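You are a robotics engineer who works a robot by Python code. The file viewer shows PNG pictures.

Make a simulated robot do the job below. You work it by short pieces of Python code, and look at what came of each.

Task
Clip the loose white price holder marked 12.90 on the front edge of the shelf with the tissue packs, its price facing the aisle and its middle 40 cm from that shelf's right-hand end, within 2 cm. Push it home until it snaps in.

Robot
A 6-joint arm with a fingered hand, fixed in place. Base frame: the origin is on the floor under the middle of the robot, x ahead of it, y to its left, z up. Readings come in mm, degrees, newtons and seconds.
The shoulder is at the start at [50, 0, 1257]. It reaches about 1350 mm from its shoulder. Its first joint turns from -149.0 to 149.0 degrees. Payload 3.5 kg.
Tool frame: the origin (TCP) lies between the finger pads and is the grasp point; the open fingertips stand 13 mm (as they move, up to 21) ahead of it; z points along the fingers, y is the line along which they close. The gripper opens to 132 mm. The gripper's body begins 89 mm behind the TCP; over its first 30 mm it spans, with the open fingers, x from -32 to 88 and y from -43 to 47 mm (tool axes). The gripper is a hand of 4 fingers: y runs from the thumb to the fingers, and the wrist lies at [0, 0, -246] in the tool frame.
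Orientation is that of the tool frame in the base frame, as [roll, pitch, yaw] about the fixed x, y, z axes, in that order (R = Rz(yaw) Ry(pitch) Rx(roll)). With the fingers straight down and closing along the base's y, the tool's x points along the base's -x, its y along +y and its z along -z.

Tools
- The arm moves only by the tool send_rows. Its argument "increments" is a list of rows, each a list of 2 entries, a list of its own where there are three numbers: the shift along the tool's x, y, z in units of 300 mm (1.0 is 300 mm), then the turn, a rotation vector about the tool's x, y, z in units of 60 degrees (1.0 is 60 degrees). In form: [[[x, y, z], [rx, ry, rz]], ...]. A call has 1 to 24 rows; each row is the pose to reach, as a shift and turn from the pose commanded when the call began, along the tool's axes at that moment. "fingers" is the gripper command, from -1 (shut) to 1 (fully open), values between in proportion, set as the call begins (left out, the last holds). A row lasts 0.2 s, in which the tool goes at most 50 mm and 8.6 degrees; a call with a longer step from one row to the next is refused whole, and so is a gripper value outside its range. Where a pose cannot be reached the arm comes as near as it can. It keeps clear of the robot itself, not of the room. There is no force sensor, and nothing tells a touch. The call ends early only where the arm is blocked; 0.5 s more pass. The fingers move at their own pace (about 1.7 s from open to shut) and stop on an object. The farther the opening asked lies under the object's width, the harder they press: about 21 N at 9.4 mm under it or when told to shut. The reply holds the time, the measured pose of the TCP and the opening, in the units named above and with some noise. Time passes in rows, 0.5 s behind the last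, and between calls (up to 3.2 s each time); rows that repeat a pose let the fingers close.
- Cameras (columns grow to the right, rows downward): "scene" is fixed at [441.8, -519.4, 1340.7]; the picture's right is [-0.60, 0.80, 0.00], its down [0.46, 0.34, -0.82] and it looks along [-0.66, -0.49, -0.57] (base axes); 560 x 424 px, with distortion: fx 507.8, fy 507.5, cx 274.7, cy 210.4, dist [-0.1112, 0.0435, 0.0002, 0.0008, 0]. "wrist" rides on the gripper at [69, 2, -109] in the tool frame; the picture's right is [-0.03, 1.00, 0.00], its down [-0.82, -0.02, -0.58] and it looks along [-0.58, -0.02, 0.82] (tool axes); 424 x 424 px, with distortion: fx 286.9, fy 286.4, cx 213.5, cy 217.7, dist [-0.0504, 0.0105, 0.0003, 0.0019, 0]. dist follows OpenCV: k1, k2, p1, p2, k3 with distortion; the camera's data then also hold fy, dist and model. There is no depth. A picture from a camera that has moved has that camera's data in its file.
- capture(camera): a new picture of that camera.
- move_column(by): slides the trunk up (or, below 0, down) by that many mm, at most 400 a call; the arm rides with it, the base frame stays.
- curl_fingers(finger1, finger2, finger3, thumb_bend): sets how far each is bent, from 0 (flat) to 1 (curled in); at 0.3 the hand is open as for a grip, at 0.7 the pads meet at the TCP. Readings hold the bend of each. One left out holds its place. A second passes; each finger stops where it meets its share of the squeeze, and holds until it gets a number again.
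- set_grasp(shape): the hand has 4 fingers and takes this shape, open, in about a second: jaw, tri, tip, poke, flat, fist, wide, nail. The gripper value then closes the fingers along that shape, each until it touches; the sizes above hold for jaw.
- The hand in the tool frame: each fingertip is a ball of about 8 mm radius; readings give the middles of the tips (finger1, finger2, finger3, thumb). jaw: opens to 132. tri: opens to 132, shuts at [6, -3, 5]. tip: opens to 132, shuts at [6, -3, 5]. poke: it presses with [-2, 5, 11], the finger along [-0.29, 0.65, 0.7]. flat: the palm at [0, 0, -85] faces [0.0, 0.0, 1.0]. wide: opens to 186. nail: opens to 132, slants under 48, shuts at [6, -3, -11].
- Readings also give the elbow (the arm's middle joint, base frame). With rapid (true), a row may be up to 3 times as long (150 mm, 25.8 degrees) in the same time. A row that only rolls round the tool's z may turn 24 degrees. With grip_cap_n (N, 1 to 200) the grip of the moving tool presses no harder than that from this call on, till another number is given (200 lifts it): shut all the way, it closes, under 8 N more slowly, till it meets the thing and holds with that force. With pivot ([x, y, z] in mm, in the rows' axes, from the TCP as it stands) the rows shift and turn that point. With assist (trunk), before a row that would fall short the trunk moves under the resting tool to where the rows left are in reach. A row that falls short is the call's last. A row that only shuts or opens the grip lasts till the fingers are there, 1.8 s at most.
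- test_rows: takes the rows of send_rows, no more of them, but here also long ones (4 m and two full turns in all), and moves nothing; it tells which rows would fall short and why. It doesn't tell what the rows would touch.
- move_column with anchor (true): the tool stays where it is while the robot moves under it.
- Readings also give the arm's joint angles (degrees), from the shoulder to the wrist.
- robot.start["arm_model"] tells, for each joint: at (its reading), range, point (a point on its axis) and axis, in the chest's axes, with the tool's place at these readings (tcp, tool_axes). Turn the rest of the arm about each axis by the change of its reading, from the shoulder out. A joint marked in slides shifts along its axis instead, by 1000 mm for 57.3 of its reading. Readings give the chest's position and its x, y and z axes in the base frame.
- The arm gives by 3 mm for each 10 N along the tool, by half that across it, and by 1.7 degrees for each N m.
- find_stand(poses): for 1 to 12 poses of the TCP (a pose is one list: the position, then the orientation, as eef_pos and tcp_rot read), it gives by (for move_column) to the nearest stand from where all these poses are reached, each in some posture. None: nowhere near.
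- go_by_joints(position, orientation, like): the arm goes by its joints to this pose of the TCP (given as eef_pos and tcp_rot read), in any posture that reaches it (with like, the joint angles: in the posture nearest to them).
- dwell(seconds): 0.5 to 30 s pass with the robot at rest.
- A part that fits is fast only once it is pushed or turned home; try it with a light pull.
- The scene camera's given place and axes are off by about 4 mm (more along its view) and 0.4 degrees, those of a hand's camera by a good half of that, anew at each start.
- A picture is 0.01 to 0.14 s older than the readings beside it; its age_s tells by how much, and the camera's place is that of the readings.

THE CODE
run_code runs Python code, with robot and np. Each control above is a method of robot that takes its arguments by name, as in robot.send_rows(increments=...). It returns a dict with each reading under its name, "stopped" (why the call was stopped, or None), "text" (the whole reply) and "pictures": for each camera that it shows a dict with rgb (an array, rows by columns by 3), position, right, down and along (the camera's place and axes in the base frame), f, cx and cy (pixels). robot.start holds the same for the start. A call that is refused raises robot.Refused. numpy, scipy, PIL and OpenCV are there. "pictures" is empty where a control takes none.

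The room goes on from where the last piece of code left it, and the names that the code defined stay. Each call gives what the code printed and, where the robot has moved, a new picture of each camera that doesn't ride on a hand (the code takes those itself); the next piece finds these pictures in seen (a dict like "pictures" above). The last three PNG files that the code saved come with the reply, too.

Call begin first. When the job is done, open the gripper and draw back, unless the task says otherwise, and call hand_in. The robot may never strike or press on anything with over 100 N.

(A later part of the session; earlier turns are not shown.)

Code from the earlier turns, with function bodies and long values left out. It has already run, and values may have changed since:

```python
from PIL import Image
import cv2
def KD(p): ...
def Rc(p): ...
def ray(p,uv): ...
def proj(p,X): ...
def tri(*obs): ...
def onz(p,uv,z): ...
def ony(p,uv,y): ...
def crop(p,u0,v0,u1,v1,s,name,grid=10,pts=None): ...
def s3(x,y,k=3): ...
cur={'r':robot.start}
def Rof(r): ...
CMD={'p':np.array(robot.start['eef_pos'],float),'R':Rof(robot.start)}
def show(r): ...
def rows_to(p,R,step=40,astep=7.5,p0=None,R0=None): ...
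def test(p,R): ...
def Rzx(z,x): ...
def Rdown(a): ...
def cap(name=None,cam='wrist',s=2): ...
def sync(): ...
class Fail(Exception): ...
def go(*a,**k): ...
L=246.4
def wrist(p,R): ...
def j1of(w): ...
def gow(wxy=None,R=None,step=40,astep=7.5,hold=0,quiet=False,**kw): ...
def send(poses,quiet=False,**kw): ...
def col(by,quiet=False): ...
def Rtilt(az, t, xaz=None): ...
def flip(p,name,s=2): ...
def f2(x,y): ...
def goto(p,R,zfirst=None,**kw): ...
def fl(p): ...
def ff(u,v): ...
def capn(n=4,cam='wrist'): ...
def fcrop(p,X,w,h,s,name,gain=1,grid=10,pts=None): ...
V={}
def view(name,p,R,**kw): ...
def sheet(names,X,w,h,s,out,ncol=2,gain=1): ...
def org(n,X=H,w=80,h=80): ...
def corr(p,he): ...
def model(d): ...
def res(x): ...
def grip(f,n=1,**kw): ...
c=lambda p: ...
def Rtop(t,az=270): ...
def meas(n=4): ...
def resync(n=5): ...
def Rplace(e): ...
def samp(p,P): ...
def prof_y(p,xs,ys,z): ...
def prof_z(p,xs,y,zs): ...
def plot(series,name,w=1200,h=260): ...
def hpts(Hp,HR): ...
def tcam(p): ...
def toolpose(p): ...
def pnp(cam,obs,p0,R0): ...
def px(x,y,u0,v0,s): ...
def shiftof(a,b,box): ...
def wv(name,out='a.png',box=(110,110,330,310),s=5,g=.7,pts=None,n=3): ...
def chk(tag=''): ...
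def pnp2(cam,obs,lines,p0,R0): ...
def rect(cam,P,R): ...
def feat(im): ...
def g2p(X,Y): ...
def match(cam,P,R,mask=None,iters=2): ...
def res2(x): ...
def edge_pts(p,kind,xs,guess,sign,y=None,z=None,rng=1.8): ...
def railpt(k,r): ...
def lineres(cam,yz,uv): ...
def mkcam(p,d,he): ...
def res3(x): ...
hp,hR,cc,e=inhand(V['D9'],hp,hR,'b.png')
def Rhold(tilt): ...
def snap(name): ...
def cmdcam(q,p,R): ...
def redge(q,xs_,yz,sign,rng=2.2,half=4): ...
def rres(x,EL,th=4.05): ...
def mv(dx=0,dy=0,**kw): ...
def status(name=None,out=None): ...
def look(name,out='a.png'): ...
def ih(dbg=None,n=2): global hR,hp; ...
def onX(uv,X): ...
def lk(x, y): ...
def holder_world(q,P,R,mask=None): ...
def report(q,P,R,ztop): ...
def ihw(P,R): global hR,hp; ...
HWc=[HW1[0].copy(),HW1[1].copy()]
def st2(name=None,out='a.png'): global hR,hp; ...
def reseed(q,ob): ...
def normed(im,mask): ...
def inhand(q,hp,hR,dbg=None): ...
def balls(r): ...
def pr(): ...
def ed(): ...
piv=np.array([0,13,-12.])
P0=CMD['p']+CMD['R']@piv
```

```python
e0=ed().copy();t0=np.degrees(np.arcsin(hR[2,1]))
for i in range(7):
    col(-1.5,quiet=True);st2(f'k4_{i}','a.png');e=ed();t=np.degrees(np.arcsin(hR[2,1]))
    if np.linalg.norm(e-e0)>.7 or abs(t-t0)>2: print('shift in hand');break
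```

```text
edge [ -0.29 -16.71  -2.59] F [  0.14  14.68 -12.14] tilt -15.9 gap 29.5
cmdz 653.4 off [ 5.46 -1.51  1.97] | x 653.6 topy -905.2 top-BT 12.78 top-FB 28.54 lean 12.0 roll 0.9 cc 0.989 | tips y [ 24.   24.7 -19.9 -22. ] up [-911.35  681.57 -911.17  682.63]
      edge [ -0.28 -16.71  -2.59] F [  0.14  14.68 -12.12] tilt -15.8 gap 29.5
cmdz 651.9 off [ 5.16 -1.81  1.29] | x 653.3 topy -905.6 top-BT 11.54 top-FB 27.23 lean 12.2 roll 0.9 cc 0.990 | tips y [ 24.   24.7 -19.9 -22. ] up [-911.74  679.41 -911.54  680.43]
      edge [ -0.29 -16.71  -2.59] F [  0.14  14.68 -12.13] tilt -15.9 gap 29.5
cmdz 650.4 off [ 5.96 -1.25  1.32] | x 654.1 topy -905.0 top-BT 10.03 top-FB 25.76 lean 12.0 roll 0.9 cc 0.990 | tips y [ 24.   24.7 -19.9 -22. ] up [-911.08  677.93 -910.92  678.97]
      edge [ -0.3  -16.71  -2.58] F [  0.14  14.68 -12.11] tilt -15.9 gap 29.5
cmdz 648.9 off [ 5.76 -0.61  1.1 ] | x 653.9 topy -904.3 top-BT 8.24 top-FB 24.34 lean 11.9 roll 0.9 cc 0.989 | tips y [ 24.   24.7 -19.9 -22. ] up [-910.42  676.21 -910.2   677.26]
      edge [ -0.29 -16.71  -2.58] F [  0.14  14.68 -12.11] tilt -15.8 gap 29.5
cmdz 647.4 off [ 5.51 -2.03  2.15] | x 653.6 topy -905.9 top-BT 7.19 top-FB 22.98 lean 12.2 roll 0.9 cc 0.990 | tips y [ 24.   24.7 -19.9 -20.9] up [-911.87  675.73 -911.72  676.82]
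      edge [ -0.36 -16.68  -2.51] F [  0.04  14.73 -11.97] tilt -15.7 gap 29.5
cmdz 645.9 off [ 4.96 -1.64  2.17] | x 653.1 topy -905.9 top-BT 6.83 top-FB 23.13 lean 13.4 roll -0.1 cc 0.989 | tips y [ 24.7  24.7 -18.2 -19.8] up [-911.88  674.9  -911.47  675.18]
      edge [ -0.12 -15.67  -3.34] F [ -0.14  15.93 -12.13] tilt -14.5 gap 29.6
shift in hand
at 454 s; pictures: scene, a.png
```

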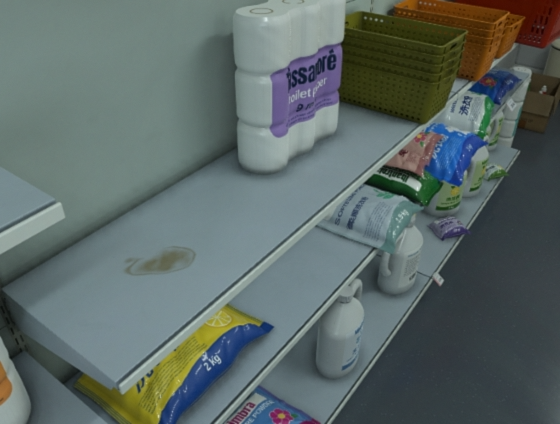

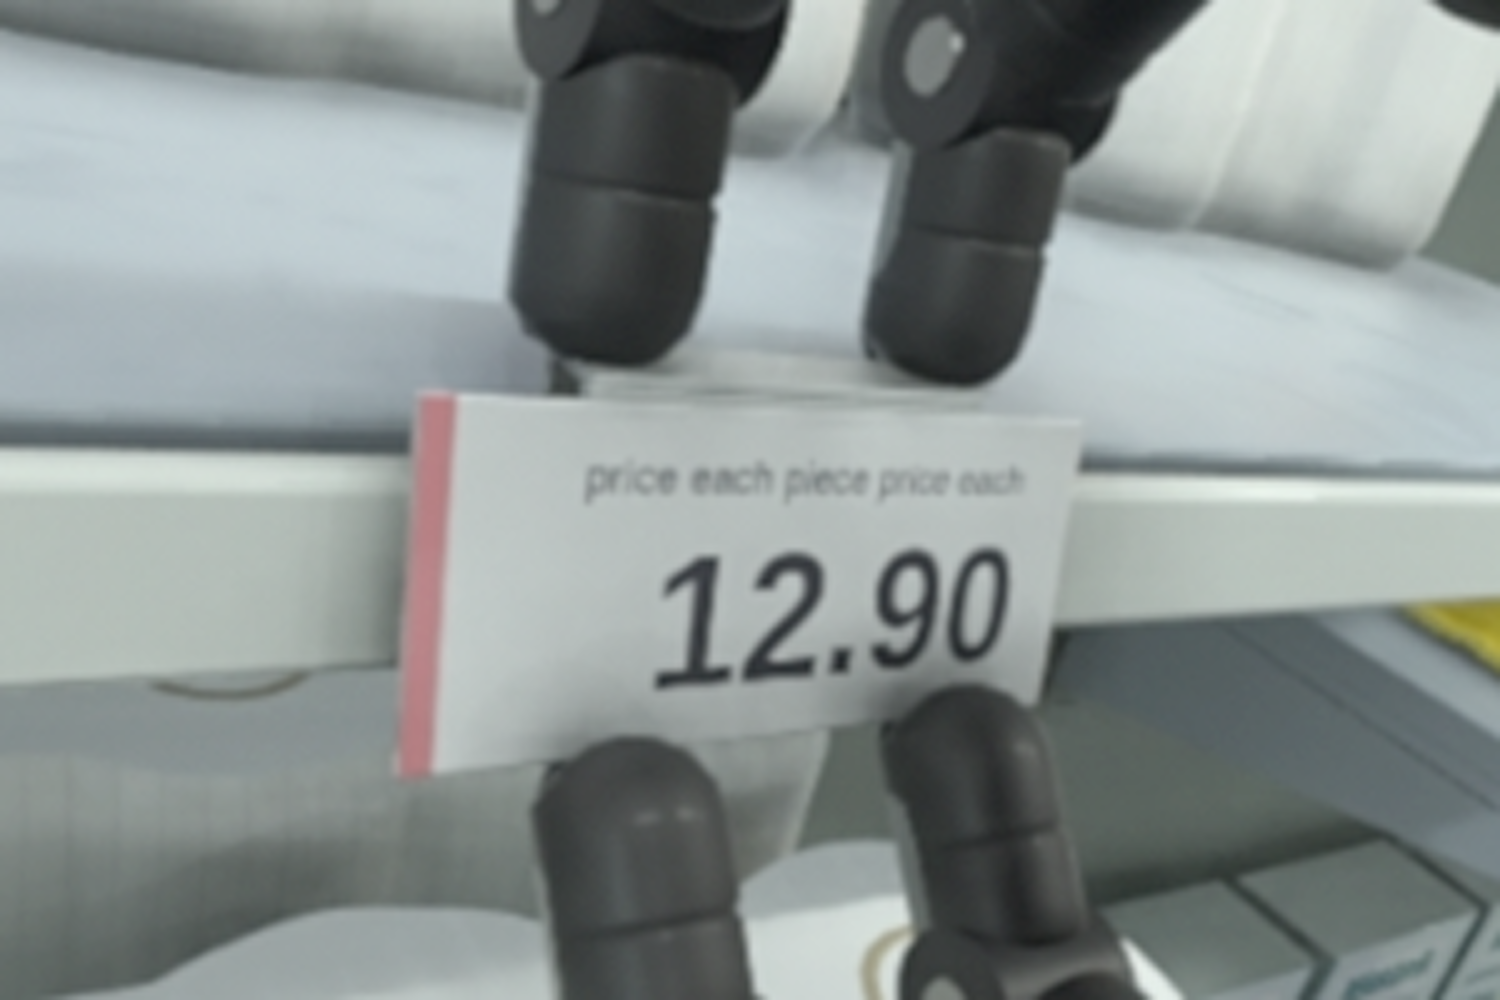

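```python
col(3,quiet=True);st2('k5','a.png');ed()
mv(0,1.5,hold=1);st2('k5b','a.png');e0=ed().copy();t0=np.degrees(np.arcsin(hR[2,1]))
for i in range(5):
    col(-1.3,quiet=True);st2(f'k6_{i}','a.png');e=ed();t=np.degrees(np.arcsin(hR[2,1]))
    if np.linalg.norm(e-e0)>.7 or abs(t-t0)>2: print('shift in hand');break
```

```text
cmdz 648.9 off [ 4.85 -0.49  2.24] | x 653.1 topy -904.9 top-BT 8.32 top-FB 24.74 lean 13.7 roll 0.7 cc 0.990 | tips y [ 23.3  24.7 -18.2 -21.2] up [-910.03  676.76 -910.41  678.25]
      edge [ -0.23 -15.96  -3.09] F [  0.19  15.67 -11.79] tilt -14.3 gap 29.3
cmdz 648.9 off [ 5.09 -0.24  0.24] | x 653.2 topy -903.2 top-BT 8.43 top-FB 24.46 lean 13.1 roll 0.5 cc 0.989 | tips y [ 23.3  23.6 -18.2 -21.2] up [-908.29  674.76 -908.05  675.32]
      edge [ -0.29 -16.27  -2.56] F [  0.03  15.27 -11.58] tilt -14.9 gap 28.9
cmdz 647.6 off [ 5.4  -0.83  2.61] | x 653.5 topy -903.8 top-BT 7.97 top-FB 24.11 lean 13.3 roll 0.8 cc 0.989 | tips y [ 23.3  23.6 -18.2 -21.2] up [-908.92  675.77 -908.64  676.46]
      edge [ -0.3  -16.25  -2.62] F [  0.06  15.31 -11.57] tilt -14.8 gap 29.0
cmdz 646.3 off [ 4.36 -0.72  1.97] | x 652.5 topy -903.7 top-BT 6.31 top-FB 22.17 lean 13.3 roll 0.7 cc 0.989 | tips y [ 23.3  23.6 -18.2 -21.2] up [-908.85  673.86 -908.52  674.49]
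      edge [ -0.3  -16.27  -2.65] F [  0.07  15.29 -11.6 ] tilt -14.8 gap 29.0
cmdz 645.0 off [ 4.9  -1.39  1.77] | x 653.0 topy -904.3 top-BT 4.85 top-FB 21.02 lean 13.0 roll 0.8 cc 0.989 | tips y [ 23.3  23.6 -18.2 -21.2] up [-909.36  672.35 -909.1   673.01]
      edge [ -0.29 -16.27  -2.66] F [  0.08  15.29 -11.61] tilt -14.8 gap 29.0
cmdz 643.7 off [ 5.03 -2.12  2.7 ] | x 653.2 topy -905.1 top-BT 3.77 top-FB 19.97 lean 13.3 roll 0.7 cc 0.989 | tips y [ 23.3  23.6 -18.2 -21.2] up [-910.23  672.   -909.98  672.59]
      edge [ -0.29 -16.28  -2.66] F [  0.09  15.27 -11.63] tilt -14.8 gap 29.0
cmdz 642.4 off [ 5.63 -0.88  1.72] | x 653.9 topy -903.5 top-BT 2.00 top-FB 17.94 lean 12.8 roll 0.7 cc 0.989 | tips y [ 23.3  23.6 -18.2 -21.2] up [-908.86  669.7  -908.59  670.35]
      edge [ -0.19 -16.38  -2.79] F [  0.16  15.13 -11.9 ] tilt -15.1 gap 29.0
at 458 s; pictures: scene, a.png
```

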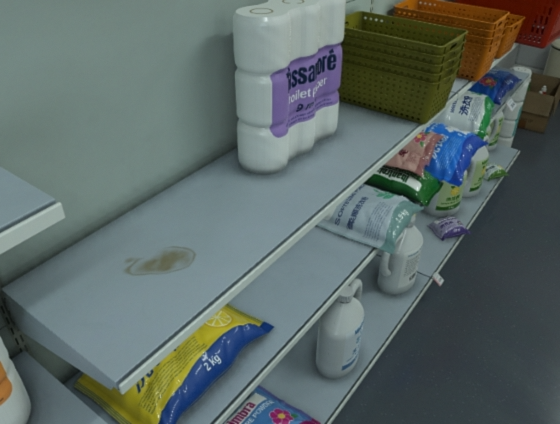

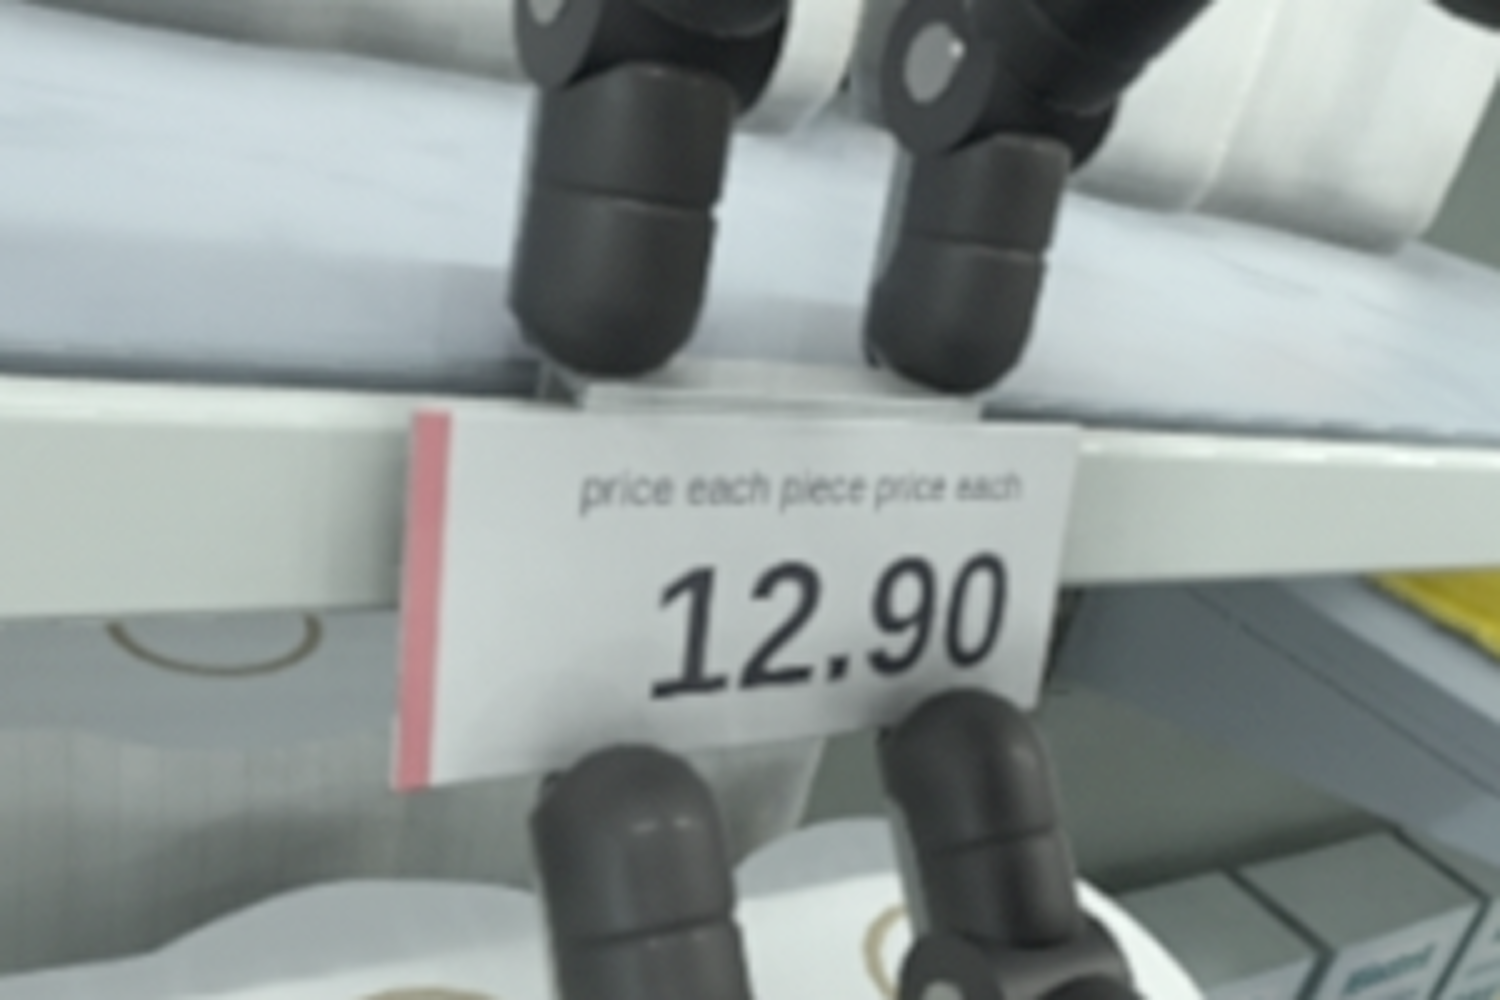

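```python
for i in range(8):
    col(-1.0,quiet=True);st2(f'k7_{i}','a.png');e=ed()
```

```text
cmdz 641.4 off [ 6.52 -3.85  2.09] | x 654.7 topy -906.5 top-BT 0.68 top-FB 16.80 lean 13.0 roll 0.5 cc 0.989 | tips y [ 23.3  23.6 -18.2 -21.2] up [-911.92  669.11 -911.72  669.67]
      edge [ -0.19 -16.4   -2.77] F [  0.14  15.1  -11.91] tilt -15.1 gap 29.0
cmdz 640.4 off [ 5.11 -1.55  3.  ] | x 653.3 topy -904.2 top-BT 0.51 top-FB 16.47 lean 12.9 roll 0.6 cc 0.989 | tips y [ 23.3  23.6 -18.2 -21.2] up [-909.58  669.   -909.29  669.61]
      edge [ -0.18 -16.38  -2.76] F [  0.14  15.14 -11.87] tilt -15.1 gap 29.2
cmdz 639.4 off [ 5.71 -1.16  1.66] | x 653.8 topy -904.2 top-BT -0.23 top-FB 15.53 lean 13.3 roll 0.1 cc 0.989 | tips y [ 25.3  23.6 -18.2 -21.2] up [-909.45  668.78 -908.81  667.21]
      edge [ -0.17 -15.96  -2.88] F [ -0.07  15.65 -11.64] tilt -14.4 gap 29.5
cmdz 638.4 off [ 5.76 -1.16  2.69] | x 653.9 topy -904.2 top-BT -0.43 top-FB 15.33 lean 13.2 roll -0.1 cc 0.989 | tips y [ 25.3  23.6 -18.2 -21.2] up [-909.46  668.83 -908.82  667.24]
      edge [ -0.15 -15.98  -2.8 ] F [ -0.16  15.63 -11.57] tilt -14.5 gap 29.5
cmdz 637.4 off [ 4.27 -0.35  4.24] | x 652.3 topy -903.4 top-BT -0.23 top-FB 15.64 lean 13.3 roll -0.1 cc 0.990 | tips y [ 25.3  23.6 -18.2 -21.2] up [-908.75  669.36 -908.09  667.8 ]
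      edge [ -0.17 -15.95  -2.77] F [ -0.21  15.64 -11.62] tilt -14.6 gap 30.0
cmdz 636.4 off [ 6.77 -1.17  3.98] | x 654.8 topy -904.4 top-BT -0.93 top-FB 14.85 lean 12.9 roll -0.2 cc 0.989 | tips y [ 26.4  23.6 -18.2 -19.5] up [-910.13  668.96 -908.83  666.52]
      edge [ -0.15 -15.33  -2.74] F [ -0.24  16.25 -11.64] tilt -14.7 gap 29.8
cmdz 635.4 off [ 6.83 -0.94  4.68] | x 654.9 topy -904.1 top-BT -0.90 top-FB 14.89 lean 12.6 roll -0.2 cc 0.990 | tips y [ 26.4  25.1 -18.3 -19.7] up [-909.97  668.66 -909.7   667.37]
      edge [ -0.11 -15.08  -2.74] F [ -0.21  16.43 -11.84] tilt -15.1 gap 29.9
cmdz 634.4 off [ 5.43 -0.63  4.91] | x 653.4 topy -904.4 top-BT -0.96 top-FB 14.86 lean 12.7 roll -0.0 cc 0.990 | tips y [ 26.9  25.1 -17.5 -19.7] up [-910.17  668.11 -909.3   666.64]
      edge [ -0.23 -14.11  -2.67] F [ -0.3   17.45 -11.64] tilt -14.8 gap 30.3
at 463 s; pictures: scene, a.png
```

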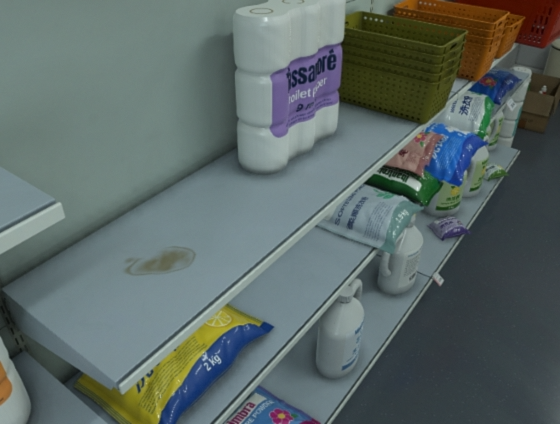

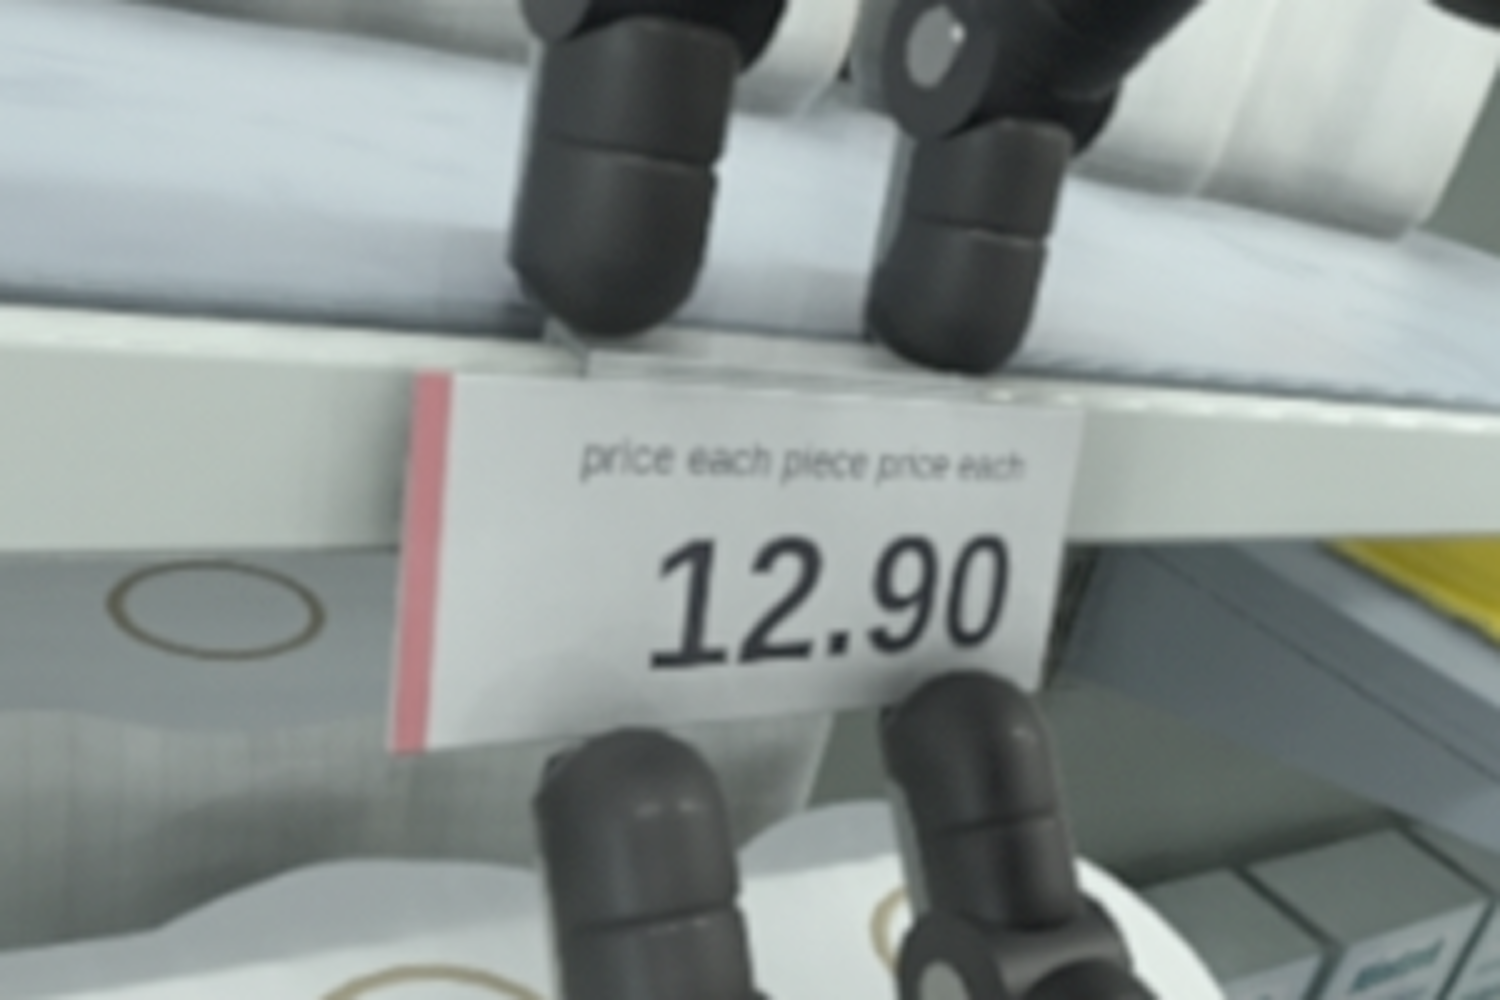

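```python
for i in range(4):
    col(-1.3,quiet=True);st2(f'k8_{i}','a.png');e=ed()
cur['r']=robot.dwell(seconds=2);st2('k8_d','a.png');ed()
```

```text
cmdz 633.1 off [ 5.47 -0.35  5.92] | x 653.5 topy -904.4 top-BT -0.89 top-FB 14.90 lean 13.0 roll -0.0 cc 0.990 | tips y [ 28.5  26.4 -17.5 -19.7] up [-910.87  669.13 -909.42  667.63]
      edge [ -0.2  -13.74  -2.74] F [ -0.28  17.84 -11.63] tilt -14.7 gap 30.6
cmdz 631.8 off [5.8  0.74 6.25] | x 653.9 topy -903.4 top-BT -0.52 top-FB 15.43 lean 12.9 roll -0.1 cc 0.991 | tips y [ 28.8  26.4 -15.5 -19.7] up [-909.49  668.52 -908.17  666.72]
      edge [ -0.01 -12.82  -3.09] F [ -0.2   18.81 -11.78] tilt -14.3 gap 30.6
cmdz 630.5 off [ 4.78 -0.58  6.32] | x 652.9 topy -905.1 top-BT -1.04 top-FB 14.69 lean 13.1 roll -0.2 cc 0.992 | tips y [ 28.8  27.2 -16.  -20.4] up [-910.76  667.31 -910.2   665.96]
      edge [ -0.01 -11.96  -3.32] F [ -0.21  19.72 -11.83] tilt -14.0 gap 30.8
cmdz 629.2 off [ 4.81 -0.41  7.33] | x 653.0 topy -905.0 top-BT -1.00 top-FB 14.75 lean 13.2 roll -0.1 cc 0.991 | tips y [ 30.1  27.2 -16.  -20.4] up [-911.23  668.16 -910.09  665.67]
      edge [  0.01 -11.67  -3.35] F [ -0.19  20.02 -11.85] tilt -14.0 gap 31.3
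cmdz 629.2 off [ 4.81 -0.4   7.33] | x 653.0 topy -905.1 top-BT -1.00 top-FB 14.74 lean 13.3 roll -0.1 cc 0.992 | tips y [ 30.1  27.2 -16.  -20.4] up [-911.23  668.16 -910.09  665.67]
      edge [  0.   -11.66  -3.35] F [ -0.19  20.03 -11.84] tilt -14.0 gap 31.3
at 480 s; pictures: scene, a.png
```

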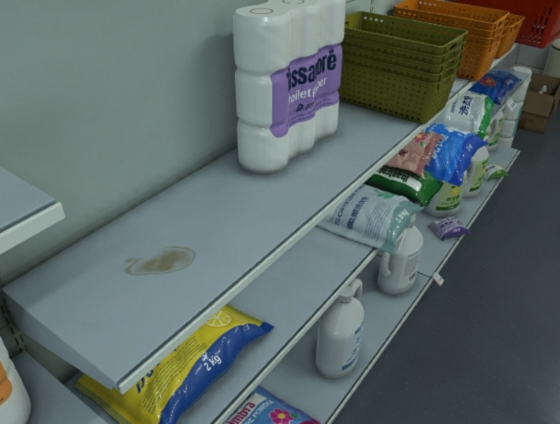

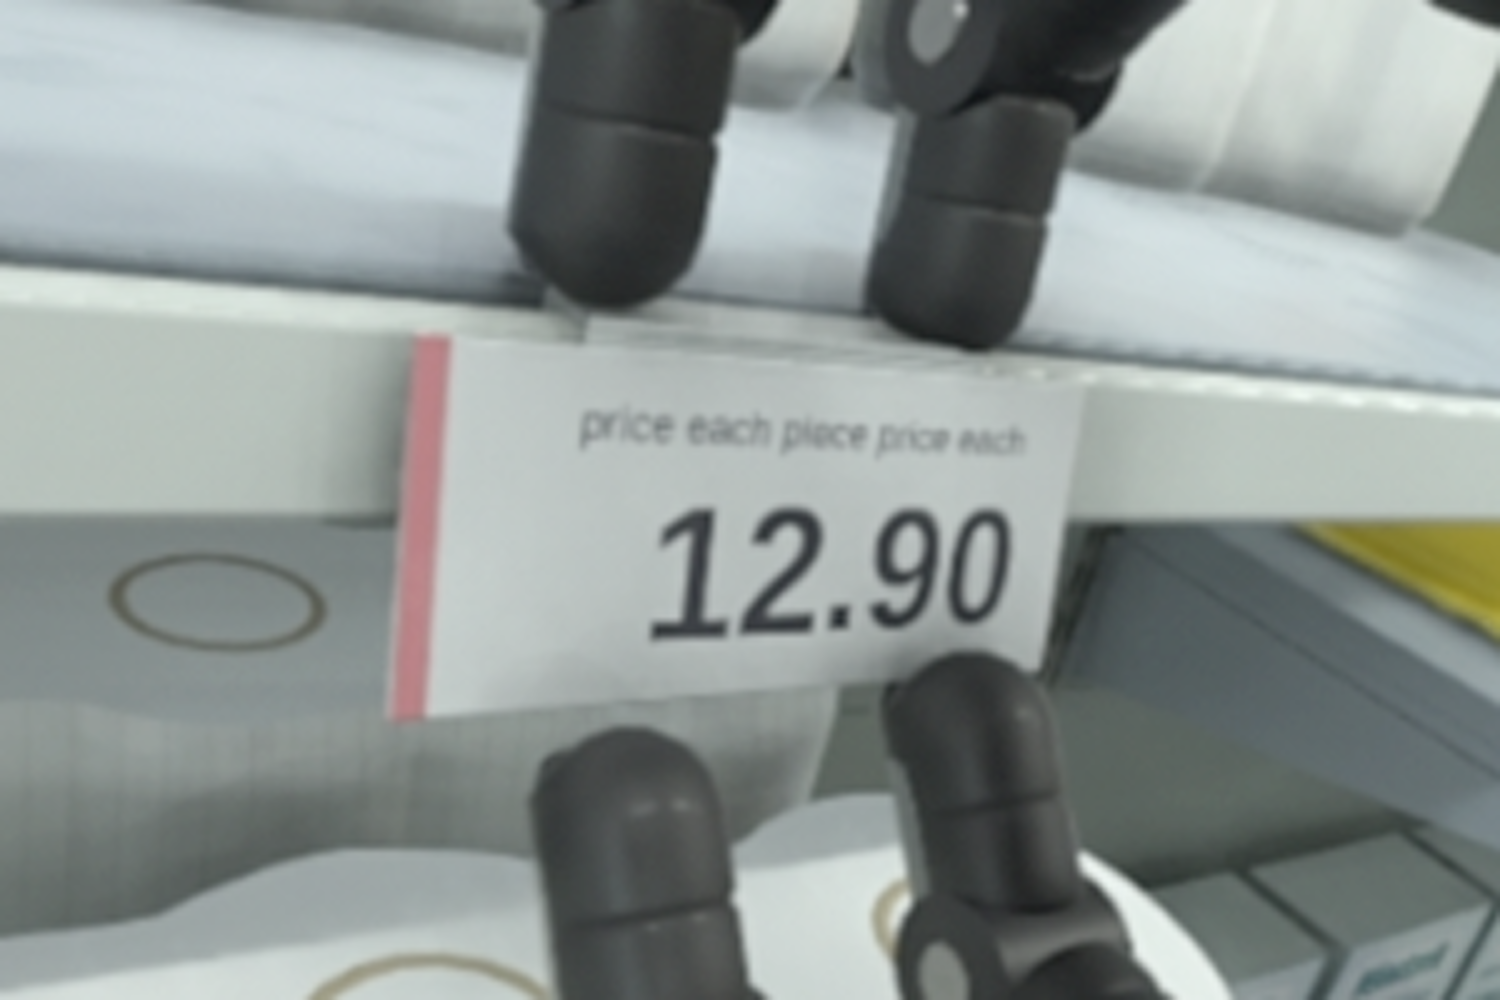

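```python
r=grip(-0.1,4,grip_cap_n=200);print(r['text'])
st2('k9','a.png');ed()
cur['r']=robot.dwell(seconds=1);st2('k9b','a.png');ed()
```

```text
t: 483.7
eef_pos: [652.3, -897.8, 634.9]
tcp_rot: [117.1, 0.2, -0.4]
finger_gap: 58.7
shape: nail
bend: [0.53, 0.58, 0.53, 0.4]
fingertips: [[18.2, 37.6, -3.3], [-17.7, 32.7, -4.5], [-17.8, -37.6, -2.7], [17.5, -37.1, -2.5]]
joint angles: [48.3, 0.0, 12.3, 12.3, -52.6, -48.9, 63.0]
elbow: [589.9, -605.1, 744.1]
joints allow a turn about the tool's z of: [110.0, -230.0]
trunk travel left (down, up): [-410.0, 560.0]
chest position: [0.8, 1.3, 747.0]
chest axes: [[1.0, 0.0, 0.0002], [0.0, 1.0, -0.0014], [-0.0002, 0.0014, 1.0]]
cmdz 629.2 off [4.77 9.06 6.49] | x 652.8 topy -903.8 top-BT -0.69 top-FB 15.70 lean 12.4 roll -0.1 cc 0.993 | tips y [ 37.6  32.7 -37.6 -37.1] up [-912.01  670.55 -908.44  666.94]
      edge [-0.14 -7.    4.  ] F [-0.34 24.56 -4.98] tilt -14.8 gap 58.7
Traceback (most recent call last):
  File "code96", line 3, in <module>
    cur['r']=robot.dwell(seconds=1);st2('k9b','a.png');ed()
                                    ~~~^^^^^^^^^^^^^^^
  File "code58", line 12, in st2
    hp,hR,cc,e=best;P,R=tp+tR@hp,tR@hR;HWc[:]=[P,R];cam=c(q)
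    ^^^^^^^^^^
TypeError: cannot unpack non-iterable NoneType object
at 485 s; pictures: scene, a.png
```

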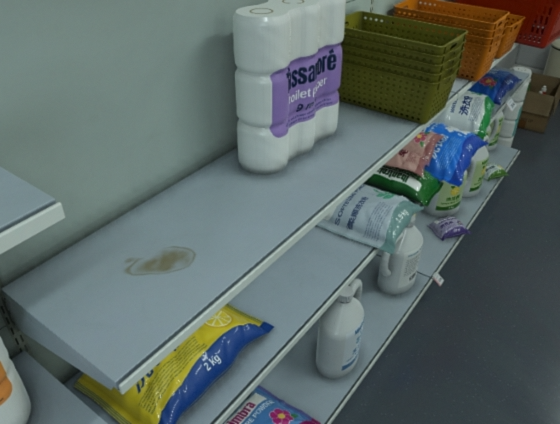

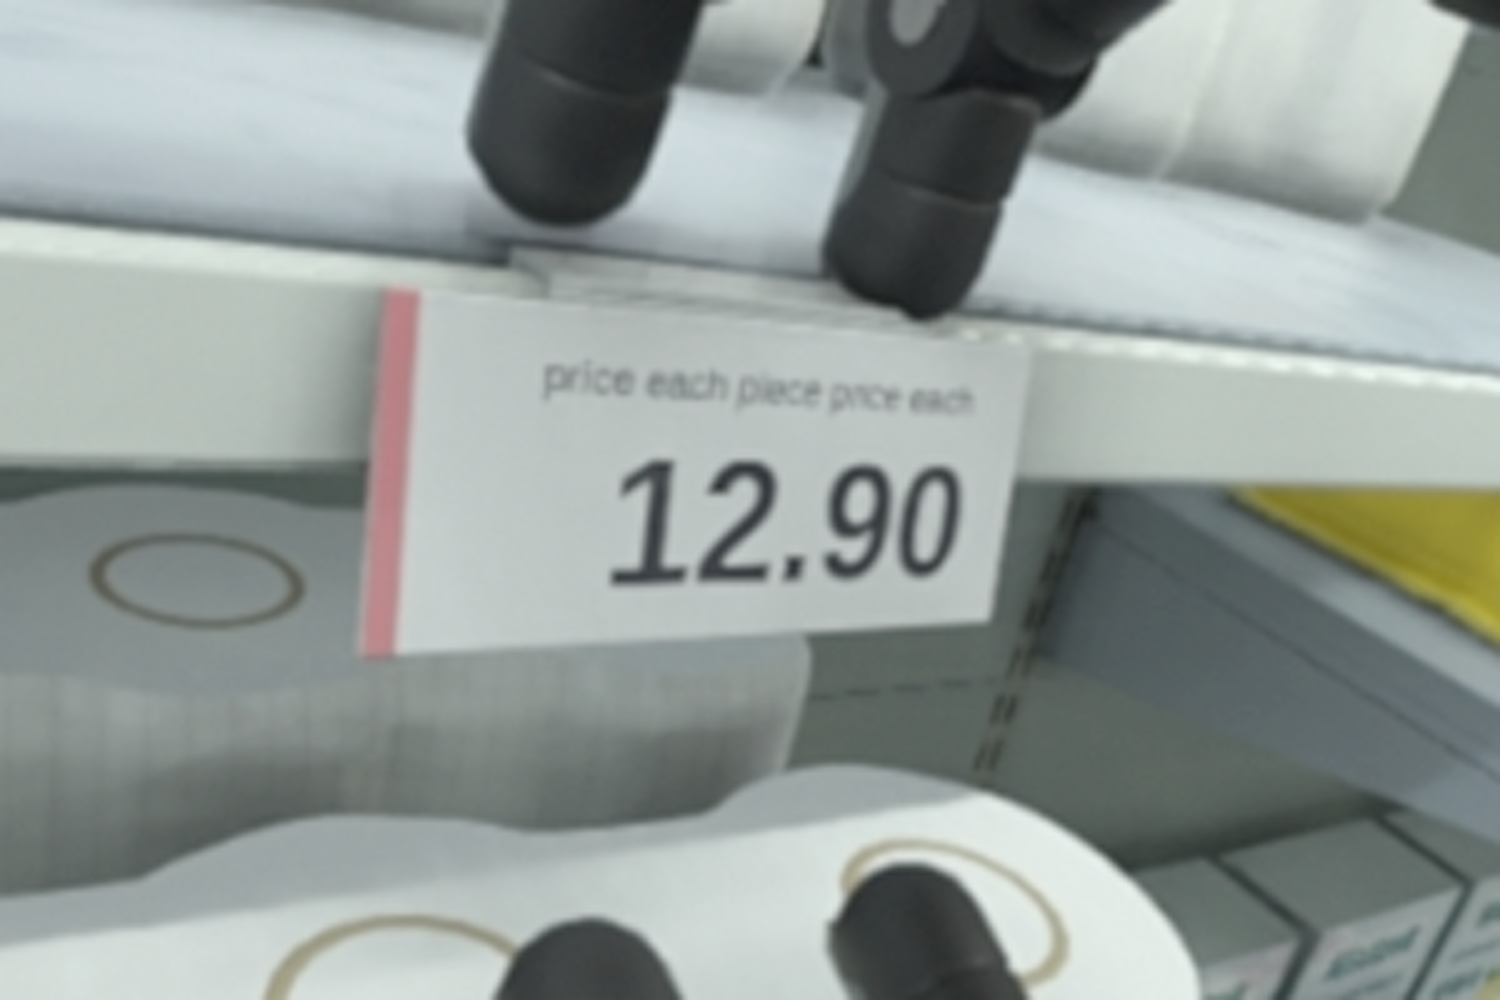

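```python
print(cur['r']['text'])
q=look('k9c','a.png')
Image.fromarray(cv2.resize(q['rgb'].astype(np.uint8),None,fx=2.5,fy=2.5,interpolation=cv2.INTER_CUBIC)).save('b.png')
```

```text
t: 484.7
eef_pos: [653.6, -896.3, 633.9]
tcp_rot: [117.2, 0.1, -0.5]
finger_gap: 58.7
shape: nail
bend: [0.53, 0.57, 0.53, 0.4]
fingertips: [[18.2, 37.6, -3.3], [-17.9, 32.9, -5.2], [-17.8, -37.6, -2.7], [17.5, -37.1, -2.5]]
joint angles: [48.3, 0.0, 12.3, 12.3, -52.5, -48.9, 63.2]
elbow: [588.9, -604.2, 744.7]
trunk travel left (down, up): [-410.0, 560.0]
chest position: [1.0, 1.1, 747.0]
chest axes: [[1.0, 0.0, 0.0], [0.0, 1.0, -0.0011], [0.0, 0.0011, 1.0]]
at 485 s; pictures: a.png, b.png
```

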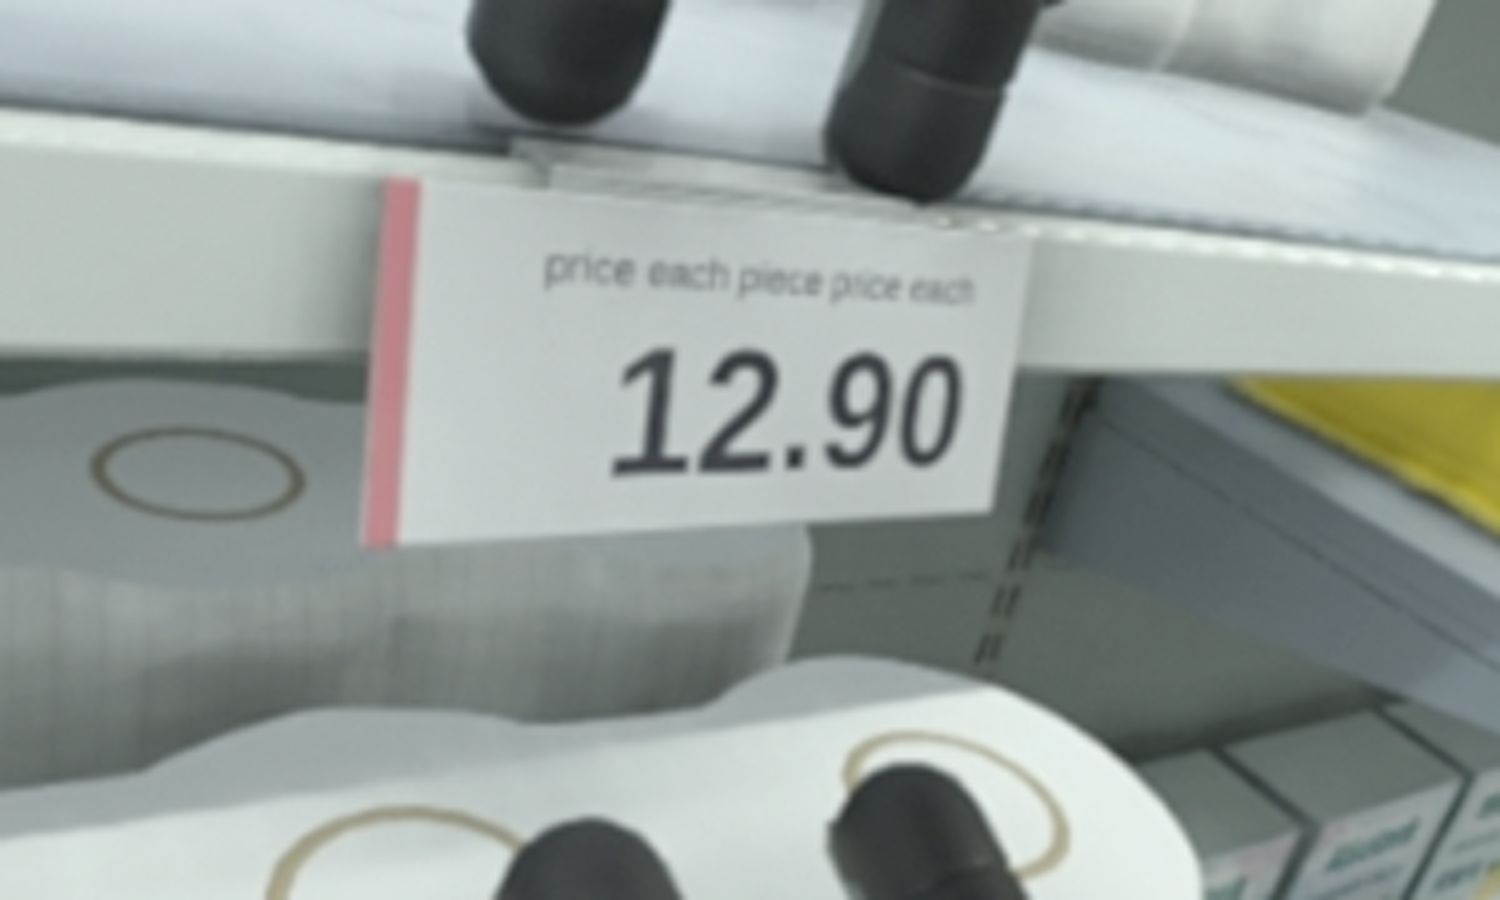

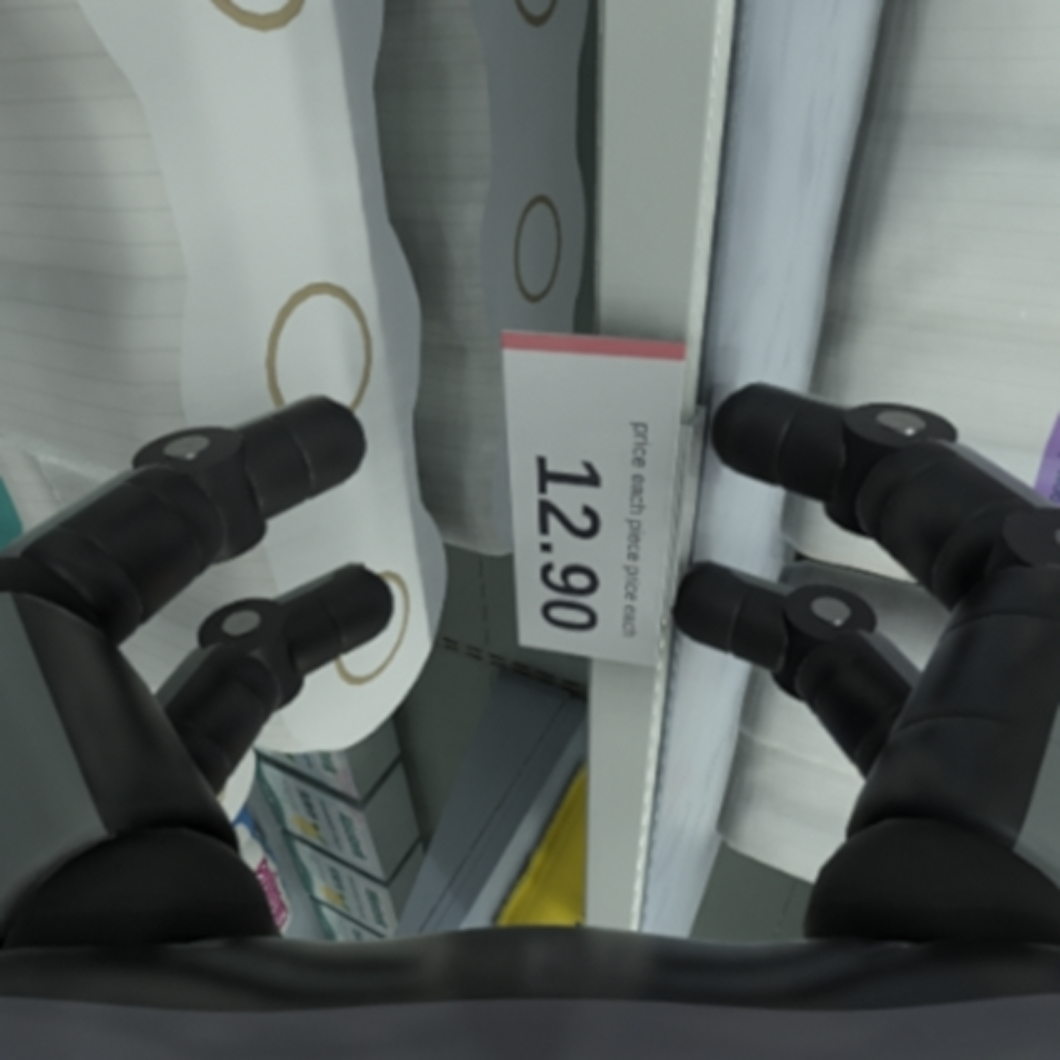

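```python
def s3(name):
    for k in range(3):
        try:
            st2(name,'a.png');return ed()
        except TypeError:
            print('nofit');
    look(name,'a.png');print(cur['r']['text'])
for i in range(3):
    mv(0,3,hold=1);s3(f'k10_{i}')
for i in range(3):
    col(2.5,quiet=True);s3(f'k11_{i}')
```

```text
cmdz 629.2 off [ 6.68 -1.39  1.72] | x 654.2 topy -903.2 top-BT -0.74 top-FB 15.61 lean 7.9 roll -0.1 cc 0.993 | tips y [ 38.7  39.5 -37.6 -37.9] up [-920.84  666.31 -920.38  667.56]
      edge [-0.66 -5.86 -2.93] F [ -0.78  24.78 -14.66] tilt -19.9 gap 60.1
cmdz 629.2 off [ 5.75 -2.23  2.89] | x 653.4 topy -904.0 top-BT -0.88 top-FB 15.54 lean 7.8 roll 0.0 cc 0.994 | tips y [ 38.7  39.4 -37.6 -37.9] up [-918.7   667.43 -919.05  668.23]
      edge [-0.56 -4.48 -0.31] F [ -0.68  26.14 -12.1 ] tilt -20.0 gap 59.8
cmdz 629.2 off [ 4.94 -1.45  2.53] | x 652.4 topy -903.0 top-BT -0.66 top-FB 15.79 lean 7.8 roll -0.0 cc 0.993 | tips y [ 38.7  39.4 -37.6 -37.9] up [-914.92  667.08 -915.2   667.9 ]
      edge [-0.78 -3.41  2.25] F [-0.92 27.21 -9.53] tilt -20.0 gap 59.8
cmdz 631.7 off [ 5.23 -1.99  1.49] | x 652.4 topy -904.0 top-BT -0.94 top-FB 15.45 lean 8.3 roll 0.0 cc 0.994 | tips y [ 36.2  36.5 -37.6 -37.9] up [-912.78  667.12 -913.96  667.01]
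      edge [-1.05 -4.56  3.05] F [-1.17 26.16 -8.44] tilt -19.5 gap 59.7
cmdz 634.2 off [ 6.5  -1.61  0.9 ] | x 653.7 topy -903.6 top-BT -0.74 top-FB 15.64 lean 12.2 roll -0.1 cc 0.993 | tips y [ 34.   33.8 -37.6 -37.9] up [-911.56  667.   -911.45  666.95]
      edge [-1.06 -7.43  2.31] F [-1.19 24.02 -7.02] tilt -15.5 gap 58.7
cmdz 636.7 off [ 6.48 -2.42  1.15] | x 653.7 topy -905.0 top-BT -1.21 top-FB 14.50 lean 7.9 roll -0.1 cc 0.993 | tips y [ 37.1  37.7 -37.6 -36.9] up [-913.98  672.4  -914.99  672.72]
      edge [-1.04 -8.92  6.28] F [-1.2  21.68 -5.54] tilt -20.1 gap 59.2
at 490 s; pictures: scene, a.png
```

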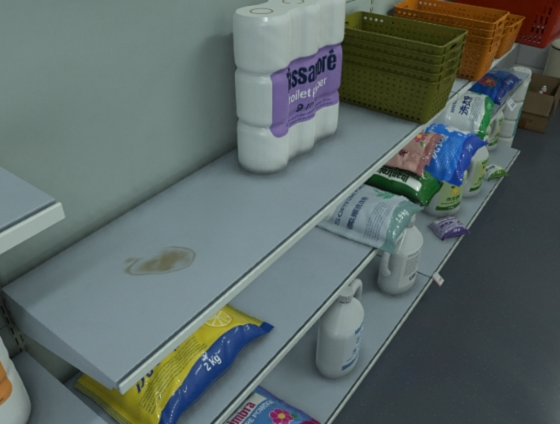

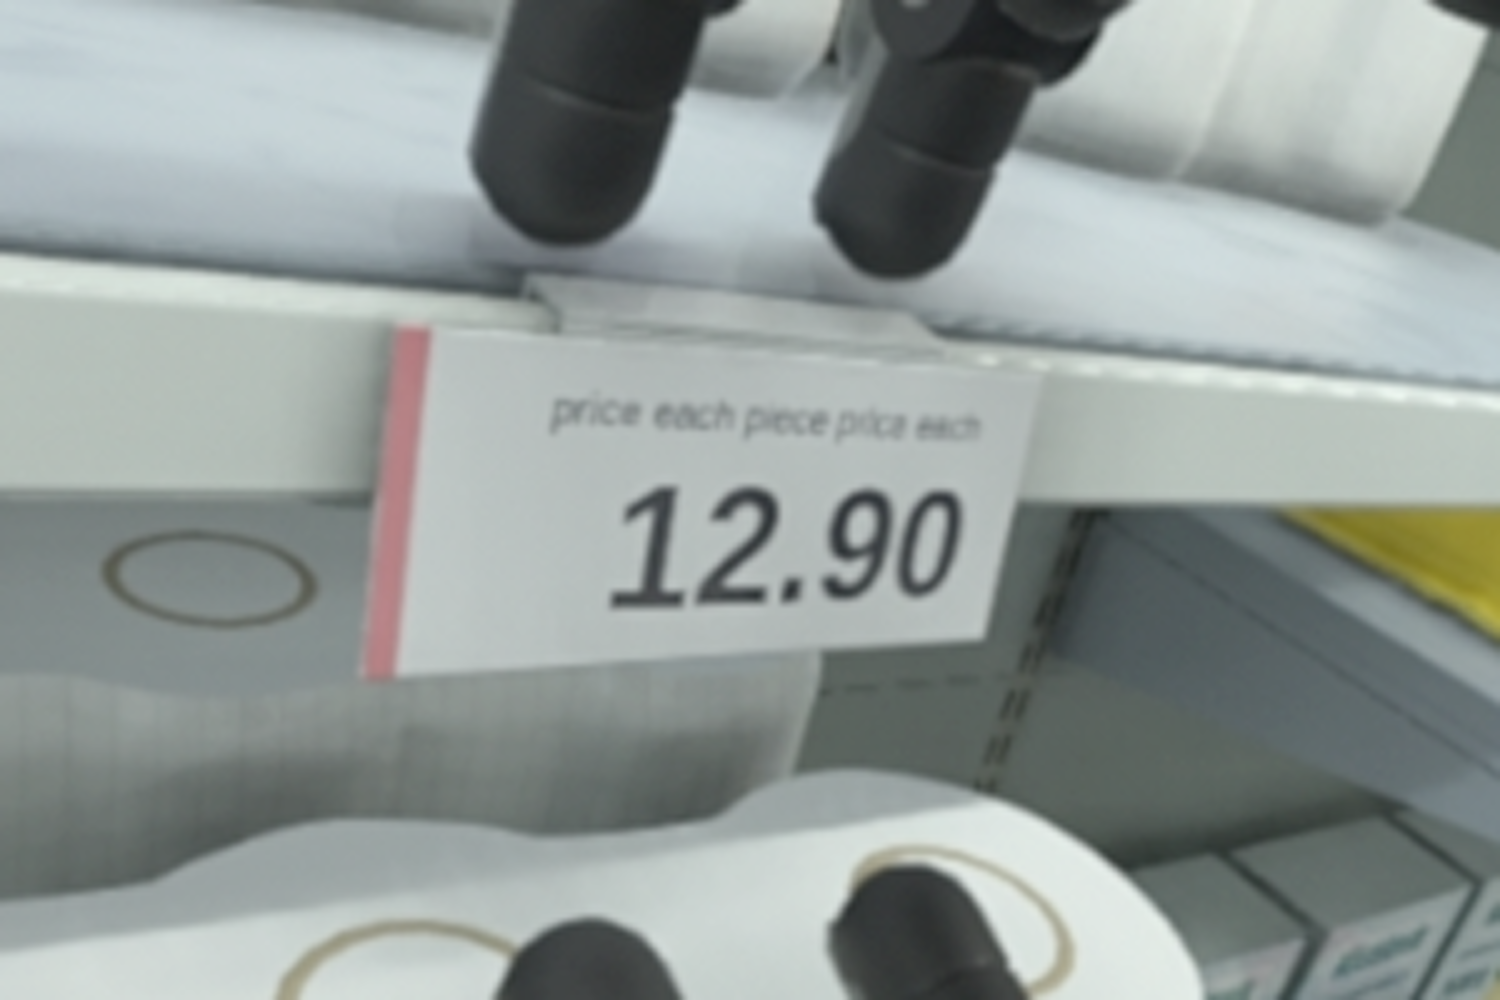

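```python
def relh(q,P0=np.array([653.,-901.,642.]),lean0=11):
    tp,tR=toolpose(q);cam=c(q)
    R0=HWc[1]
    best=None
    for dz in (0,1.5,-1.5,3,4.5,7,10):
      for dy in (0,-2,2):
        try:
            a=inhand(q,tR.T@(P0+[0,dy,dz]-tp),tR.T@R0)
            if best is None or a[2]>best[2]:best=a
        except Exception as e: continue
        if best[2]>.98:break
      if best is not None and best[2]>.98:break
    if best is None: return None
    hp_,hR_,cc,e=best;P,R=tp+tR@hp_,tR@hR_
    # refine once
    a=inhand(q,hp_,hR_);hp_,hR_,cc,e=a;P,R=tp+tR@hp_,tR@hR_
    hook=P+R@[0,15,0]
    # shift so that the hook is at nominal y
    dy=hook[1]+904.0
    def edge(yz,sign,xs):
        return np.array([ony(cam,uv,yz[0])[2] for uv in redge(q,xs,yz,sign,half=3,rng=2.5)])
    zoff=hook[2]-656.8 if abs(hook[2]-656.8)<2.2 else 0
    zl=edge((-909.3+dy,657.6+zoff),-1,[698,706,714,722]);zr=edge((-909.3+dy,657.6+zoff),-1,[600,590,580])
    fl=edge((-905.2+dy,640.8+zoff),1,[698,706,714,722]);fr=edge((-905.2+dy,640.8+zoff),1,[600,590,580])
    return dict(cc=cc,x=P[0],y=hook[1],bt=hook[2]-(np.nanmedian(zl)*.52+np.nanmedian(zr)*.48),fb=hook[2]-(np.nanmedian(fl)*.52+np.nanmedian(fr)*.48),lean=np.degrees(np.arcsin(-R[1,1])),roll=np.degrees(np.arcsin(R[2,0])))
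print(HWc)
keys=list(V.keys())
RH={}
for k in keys[keys.index('k6_3'):]:
    try:
        d=RH[k]=relh(V[k]);print(k,' '.join('%s %.2f'%(a,b) for a,b in d.items()))
    except Exception as e: print(k,'fail',e)
```

```text
[array([ 653.65, -902.92,  641.99]), array([[-1.  , -0.  , -0.  ],
       [-0.  , -0.14,  0.99],
       [-0.  ,  0.99,  0.14]])]
k6_3 cc 0.97 x 652.87 y -905.55 bt 4.11 fb 20.31 lean 13.07 roll 1.17
k6_4 cc 0.97 x 653.58 y -903.90 bt 1.69 fb 17.77 lean 12.53 roll 1.15
k7_0 cc 0.97 x 654.45 y -906.94 bt 1.58 fb 17.70 lean 12.77 roll 1.02
k7_1 cc 0.97 x 653.06 y -904.63 bt 0.50 fb 16.68 lean 12.65 roll 1.06
k7_2 cc 0.97 x 653.56 y -904.59 bt -0.18 fb 15.95 lean 13.01 roll 0.57
k7_3 cc 0.97 x 653.59 y -904.61 bt -0.37 fb 15.74 lean 12.96 roll 0.38
k7_4 cc 0.97 x 652.09 y -903.79 bt -0.50 fb 15.59 lean 12.99 roll 0.34
k7_5 cc 0.97 x 654.55 y -904.83 bt -0.87 fb 15.25 lean 12.62 roll 0.25
k7_6 cc 0.97 x 654.64 y -904.56 bt -0.89 fb 15.15 lean 12.34 roll 0.23
k7_7 cc 0.97 x 653.15 y -904.85 bt -0.95 fb 15.16 lean 12.44 roll 0.46
k8_0 cc 0.97 x 653.21 y -904.82 bt -0.91 fb 15.26 lean 12.73 roll 0.46
k8_1 cc 0.97 x 653.68 y -903.86 bt -0.84 fb 15.24 lean 12.62 roll 0.39
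k8_2 cc 0.98 x 652.73 y -905.42 bt -0.78 fb 15.27 lean 12.91 roll 0.25
k8_3 cc 0.98 x 652.79 y -905.37 bt -0.74 fb 15.34 lean 13.08 roll 0.19
k8_d cc 0.98 x 652.80 y -905.35 bt -0.73 fb 15.35 lean 13.09 roll 0.20
k9 cc 0.99 x 652.80 y -903.84 bt -0.73 fb 15.58 lean 12.40 roll -0.13
k9c cc 0.99 x 652.25 y -911.97 bt -0.72 fb 15.66 lean 12.63 roll -0.01
k10_0 cc 0.99 x 654.24 y -903.26 bt -0.92 fb 15.29 lean 7.87 roll -0.08
k10_1 cc 0.99 x 653.44 y -904.01 bt -0.90 fb 15.40 lean 7.83 roll 0.01
k10_2 cc 0.99 x 652.40 y -903.01 bt -0.91 fb 15.46 lean 7.78 roll -0.01
k11_0 cc 0.99 x 652.43 y -903.98 bt -0.96 fb 15.44 lean 8.31 roll 0.02
k11_1 cc 0.99 x 653.65 y -903.64 bt -0.77 fb 15.49 lean 12.20 roll -0.10
k11_2 cc 0.99 x 653.67 y -904.95 bt -0.97 fb 15.07 lean 7.88 roll -0.09
at 490 s; pictures: none, as the robot has not moved
```

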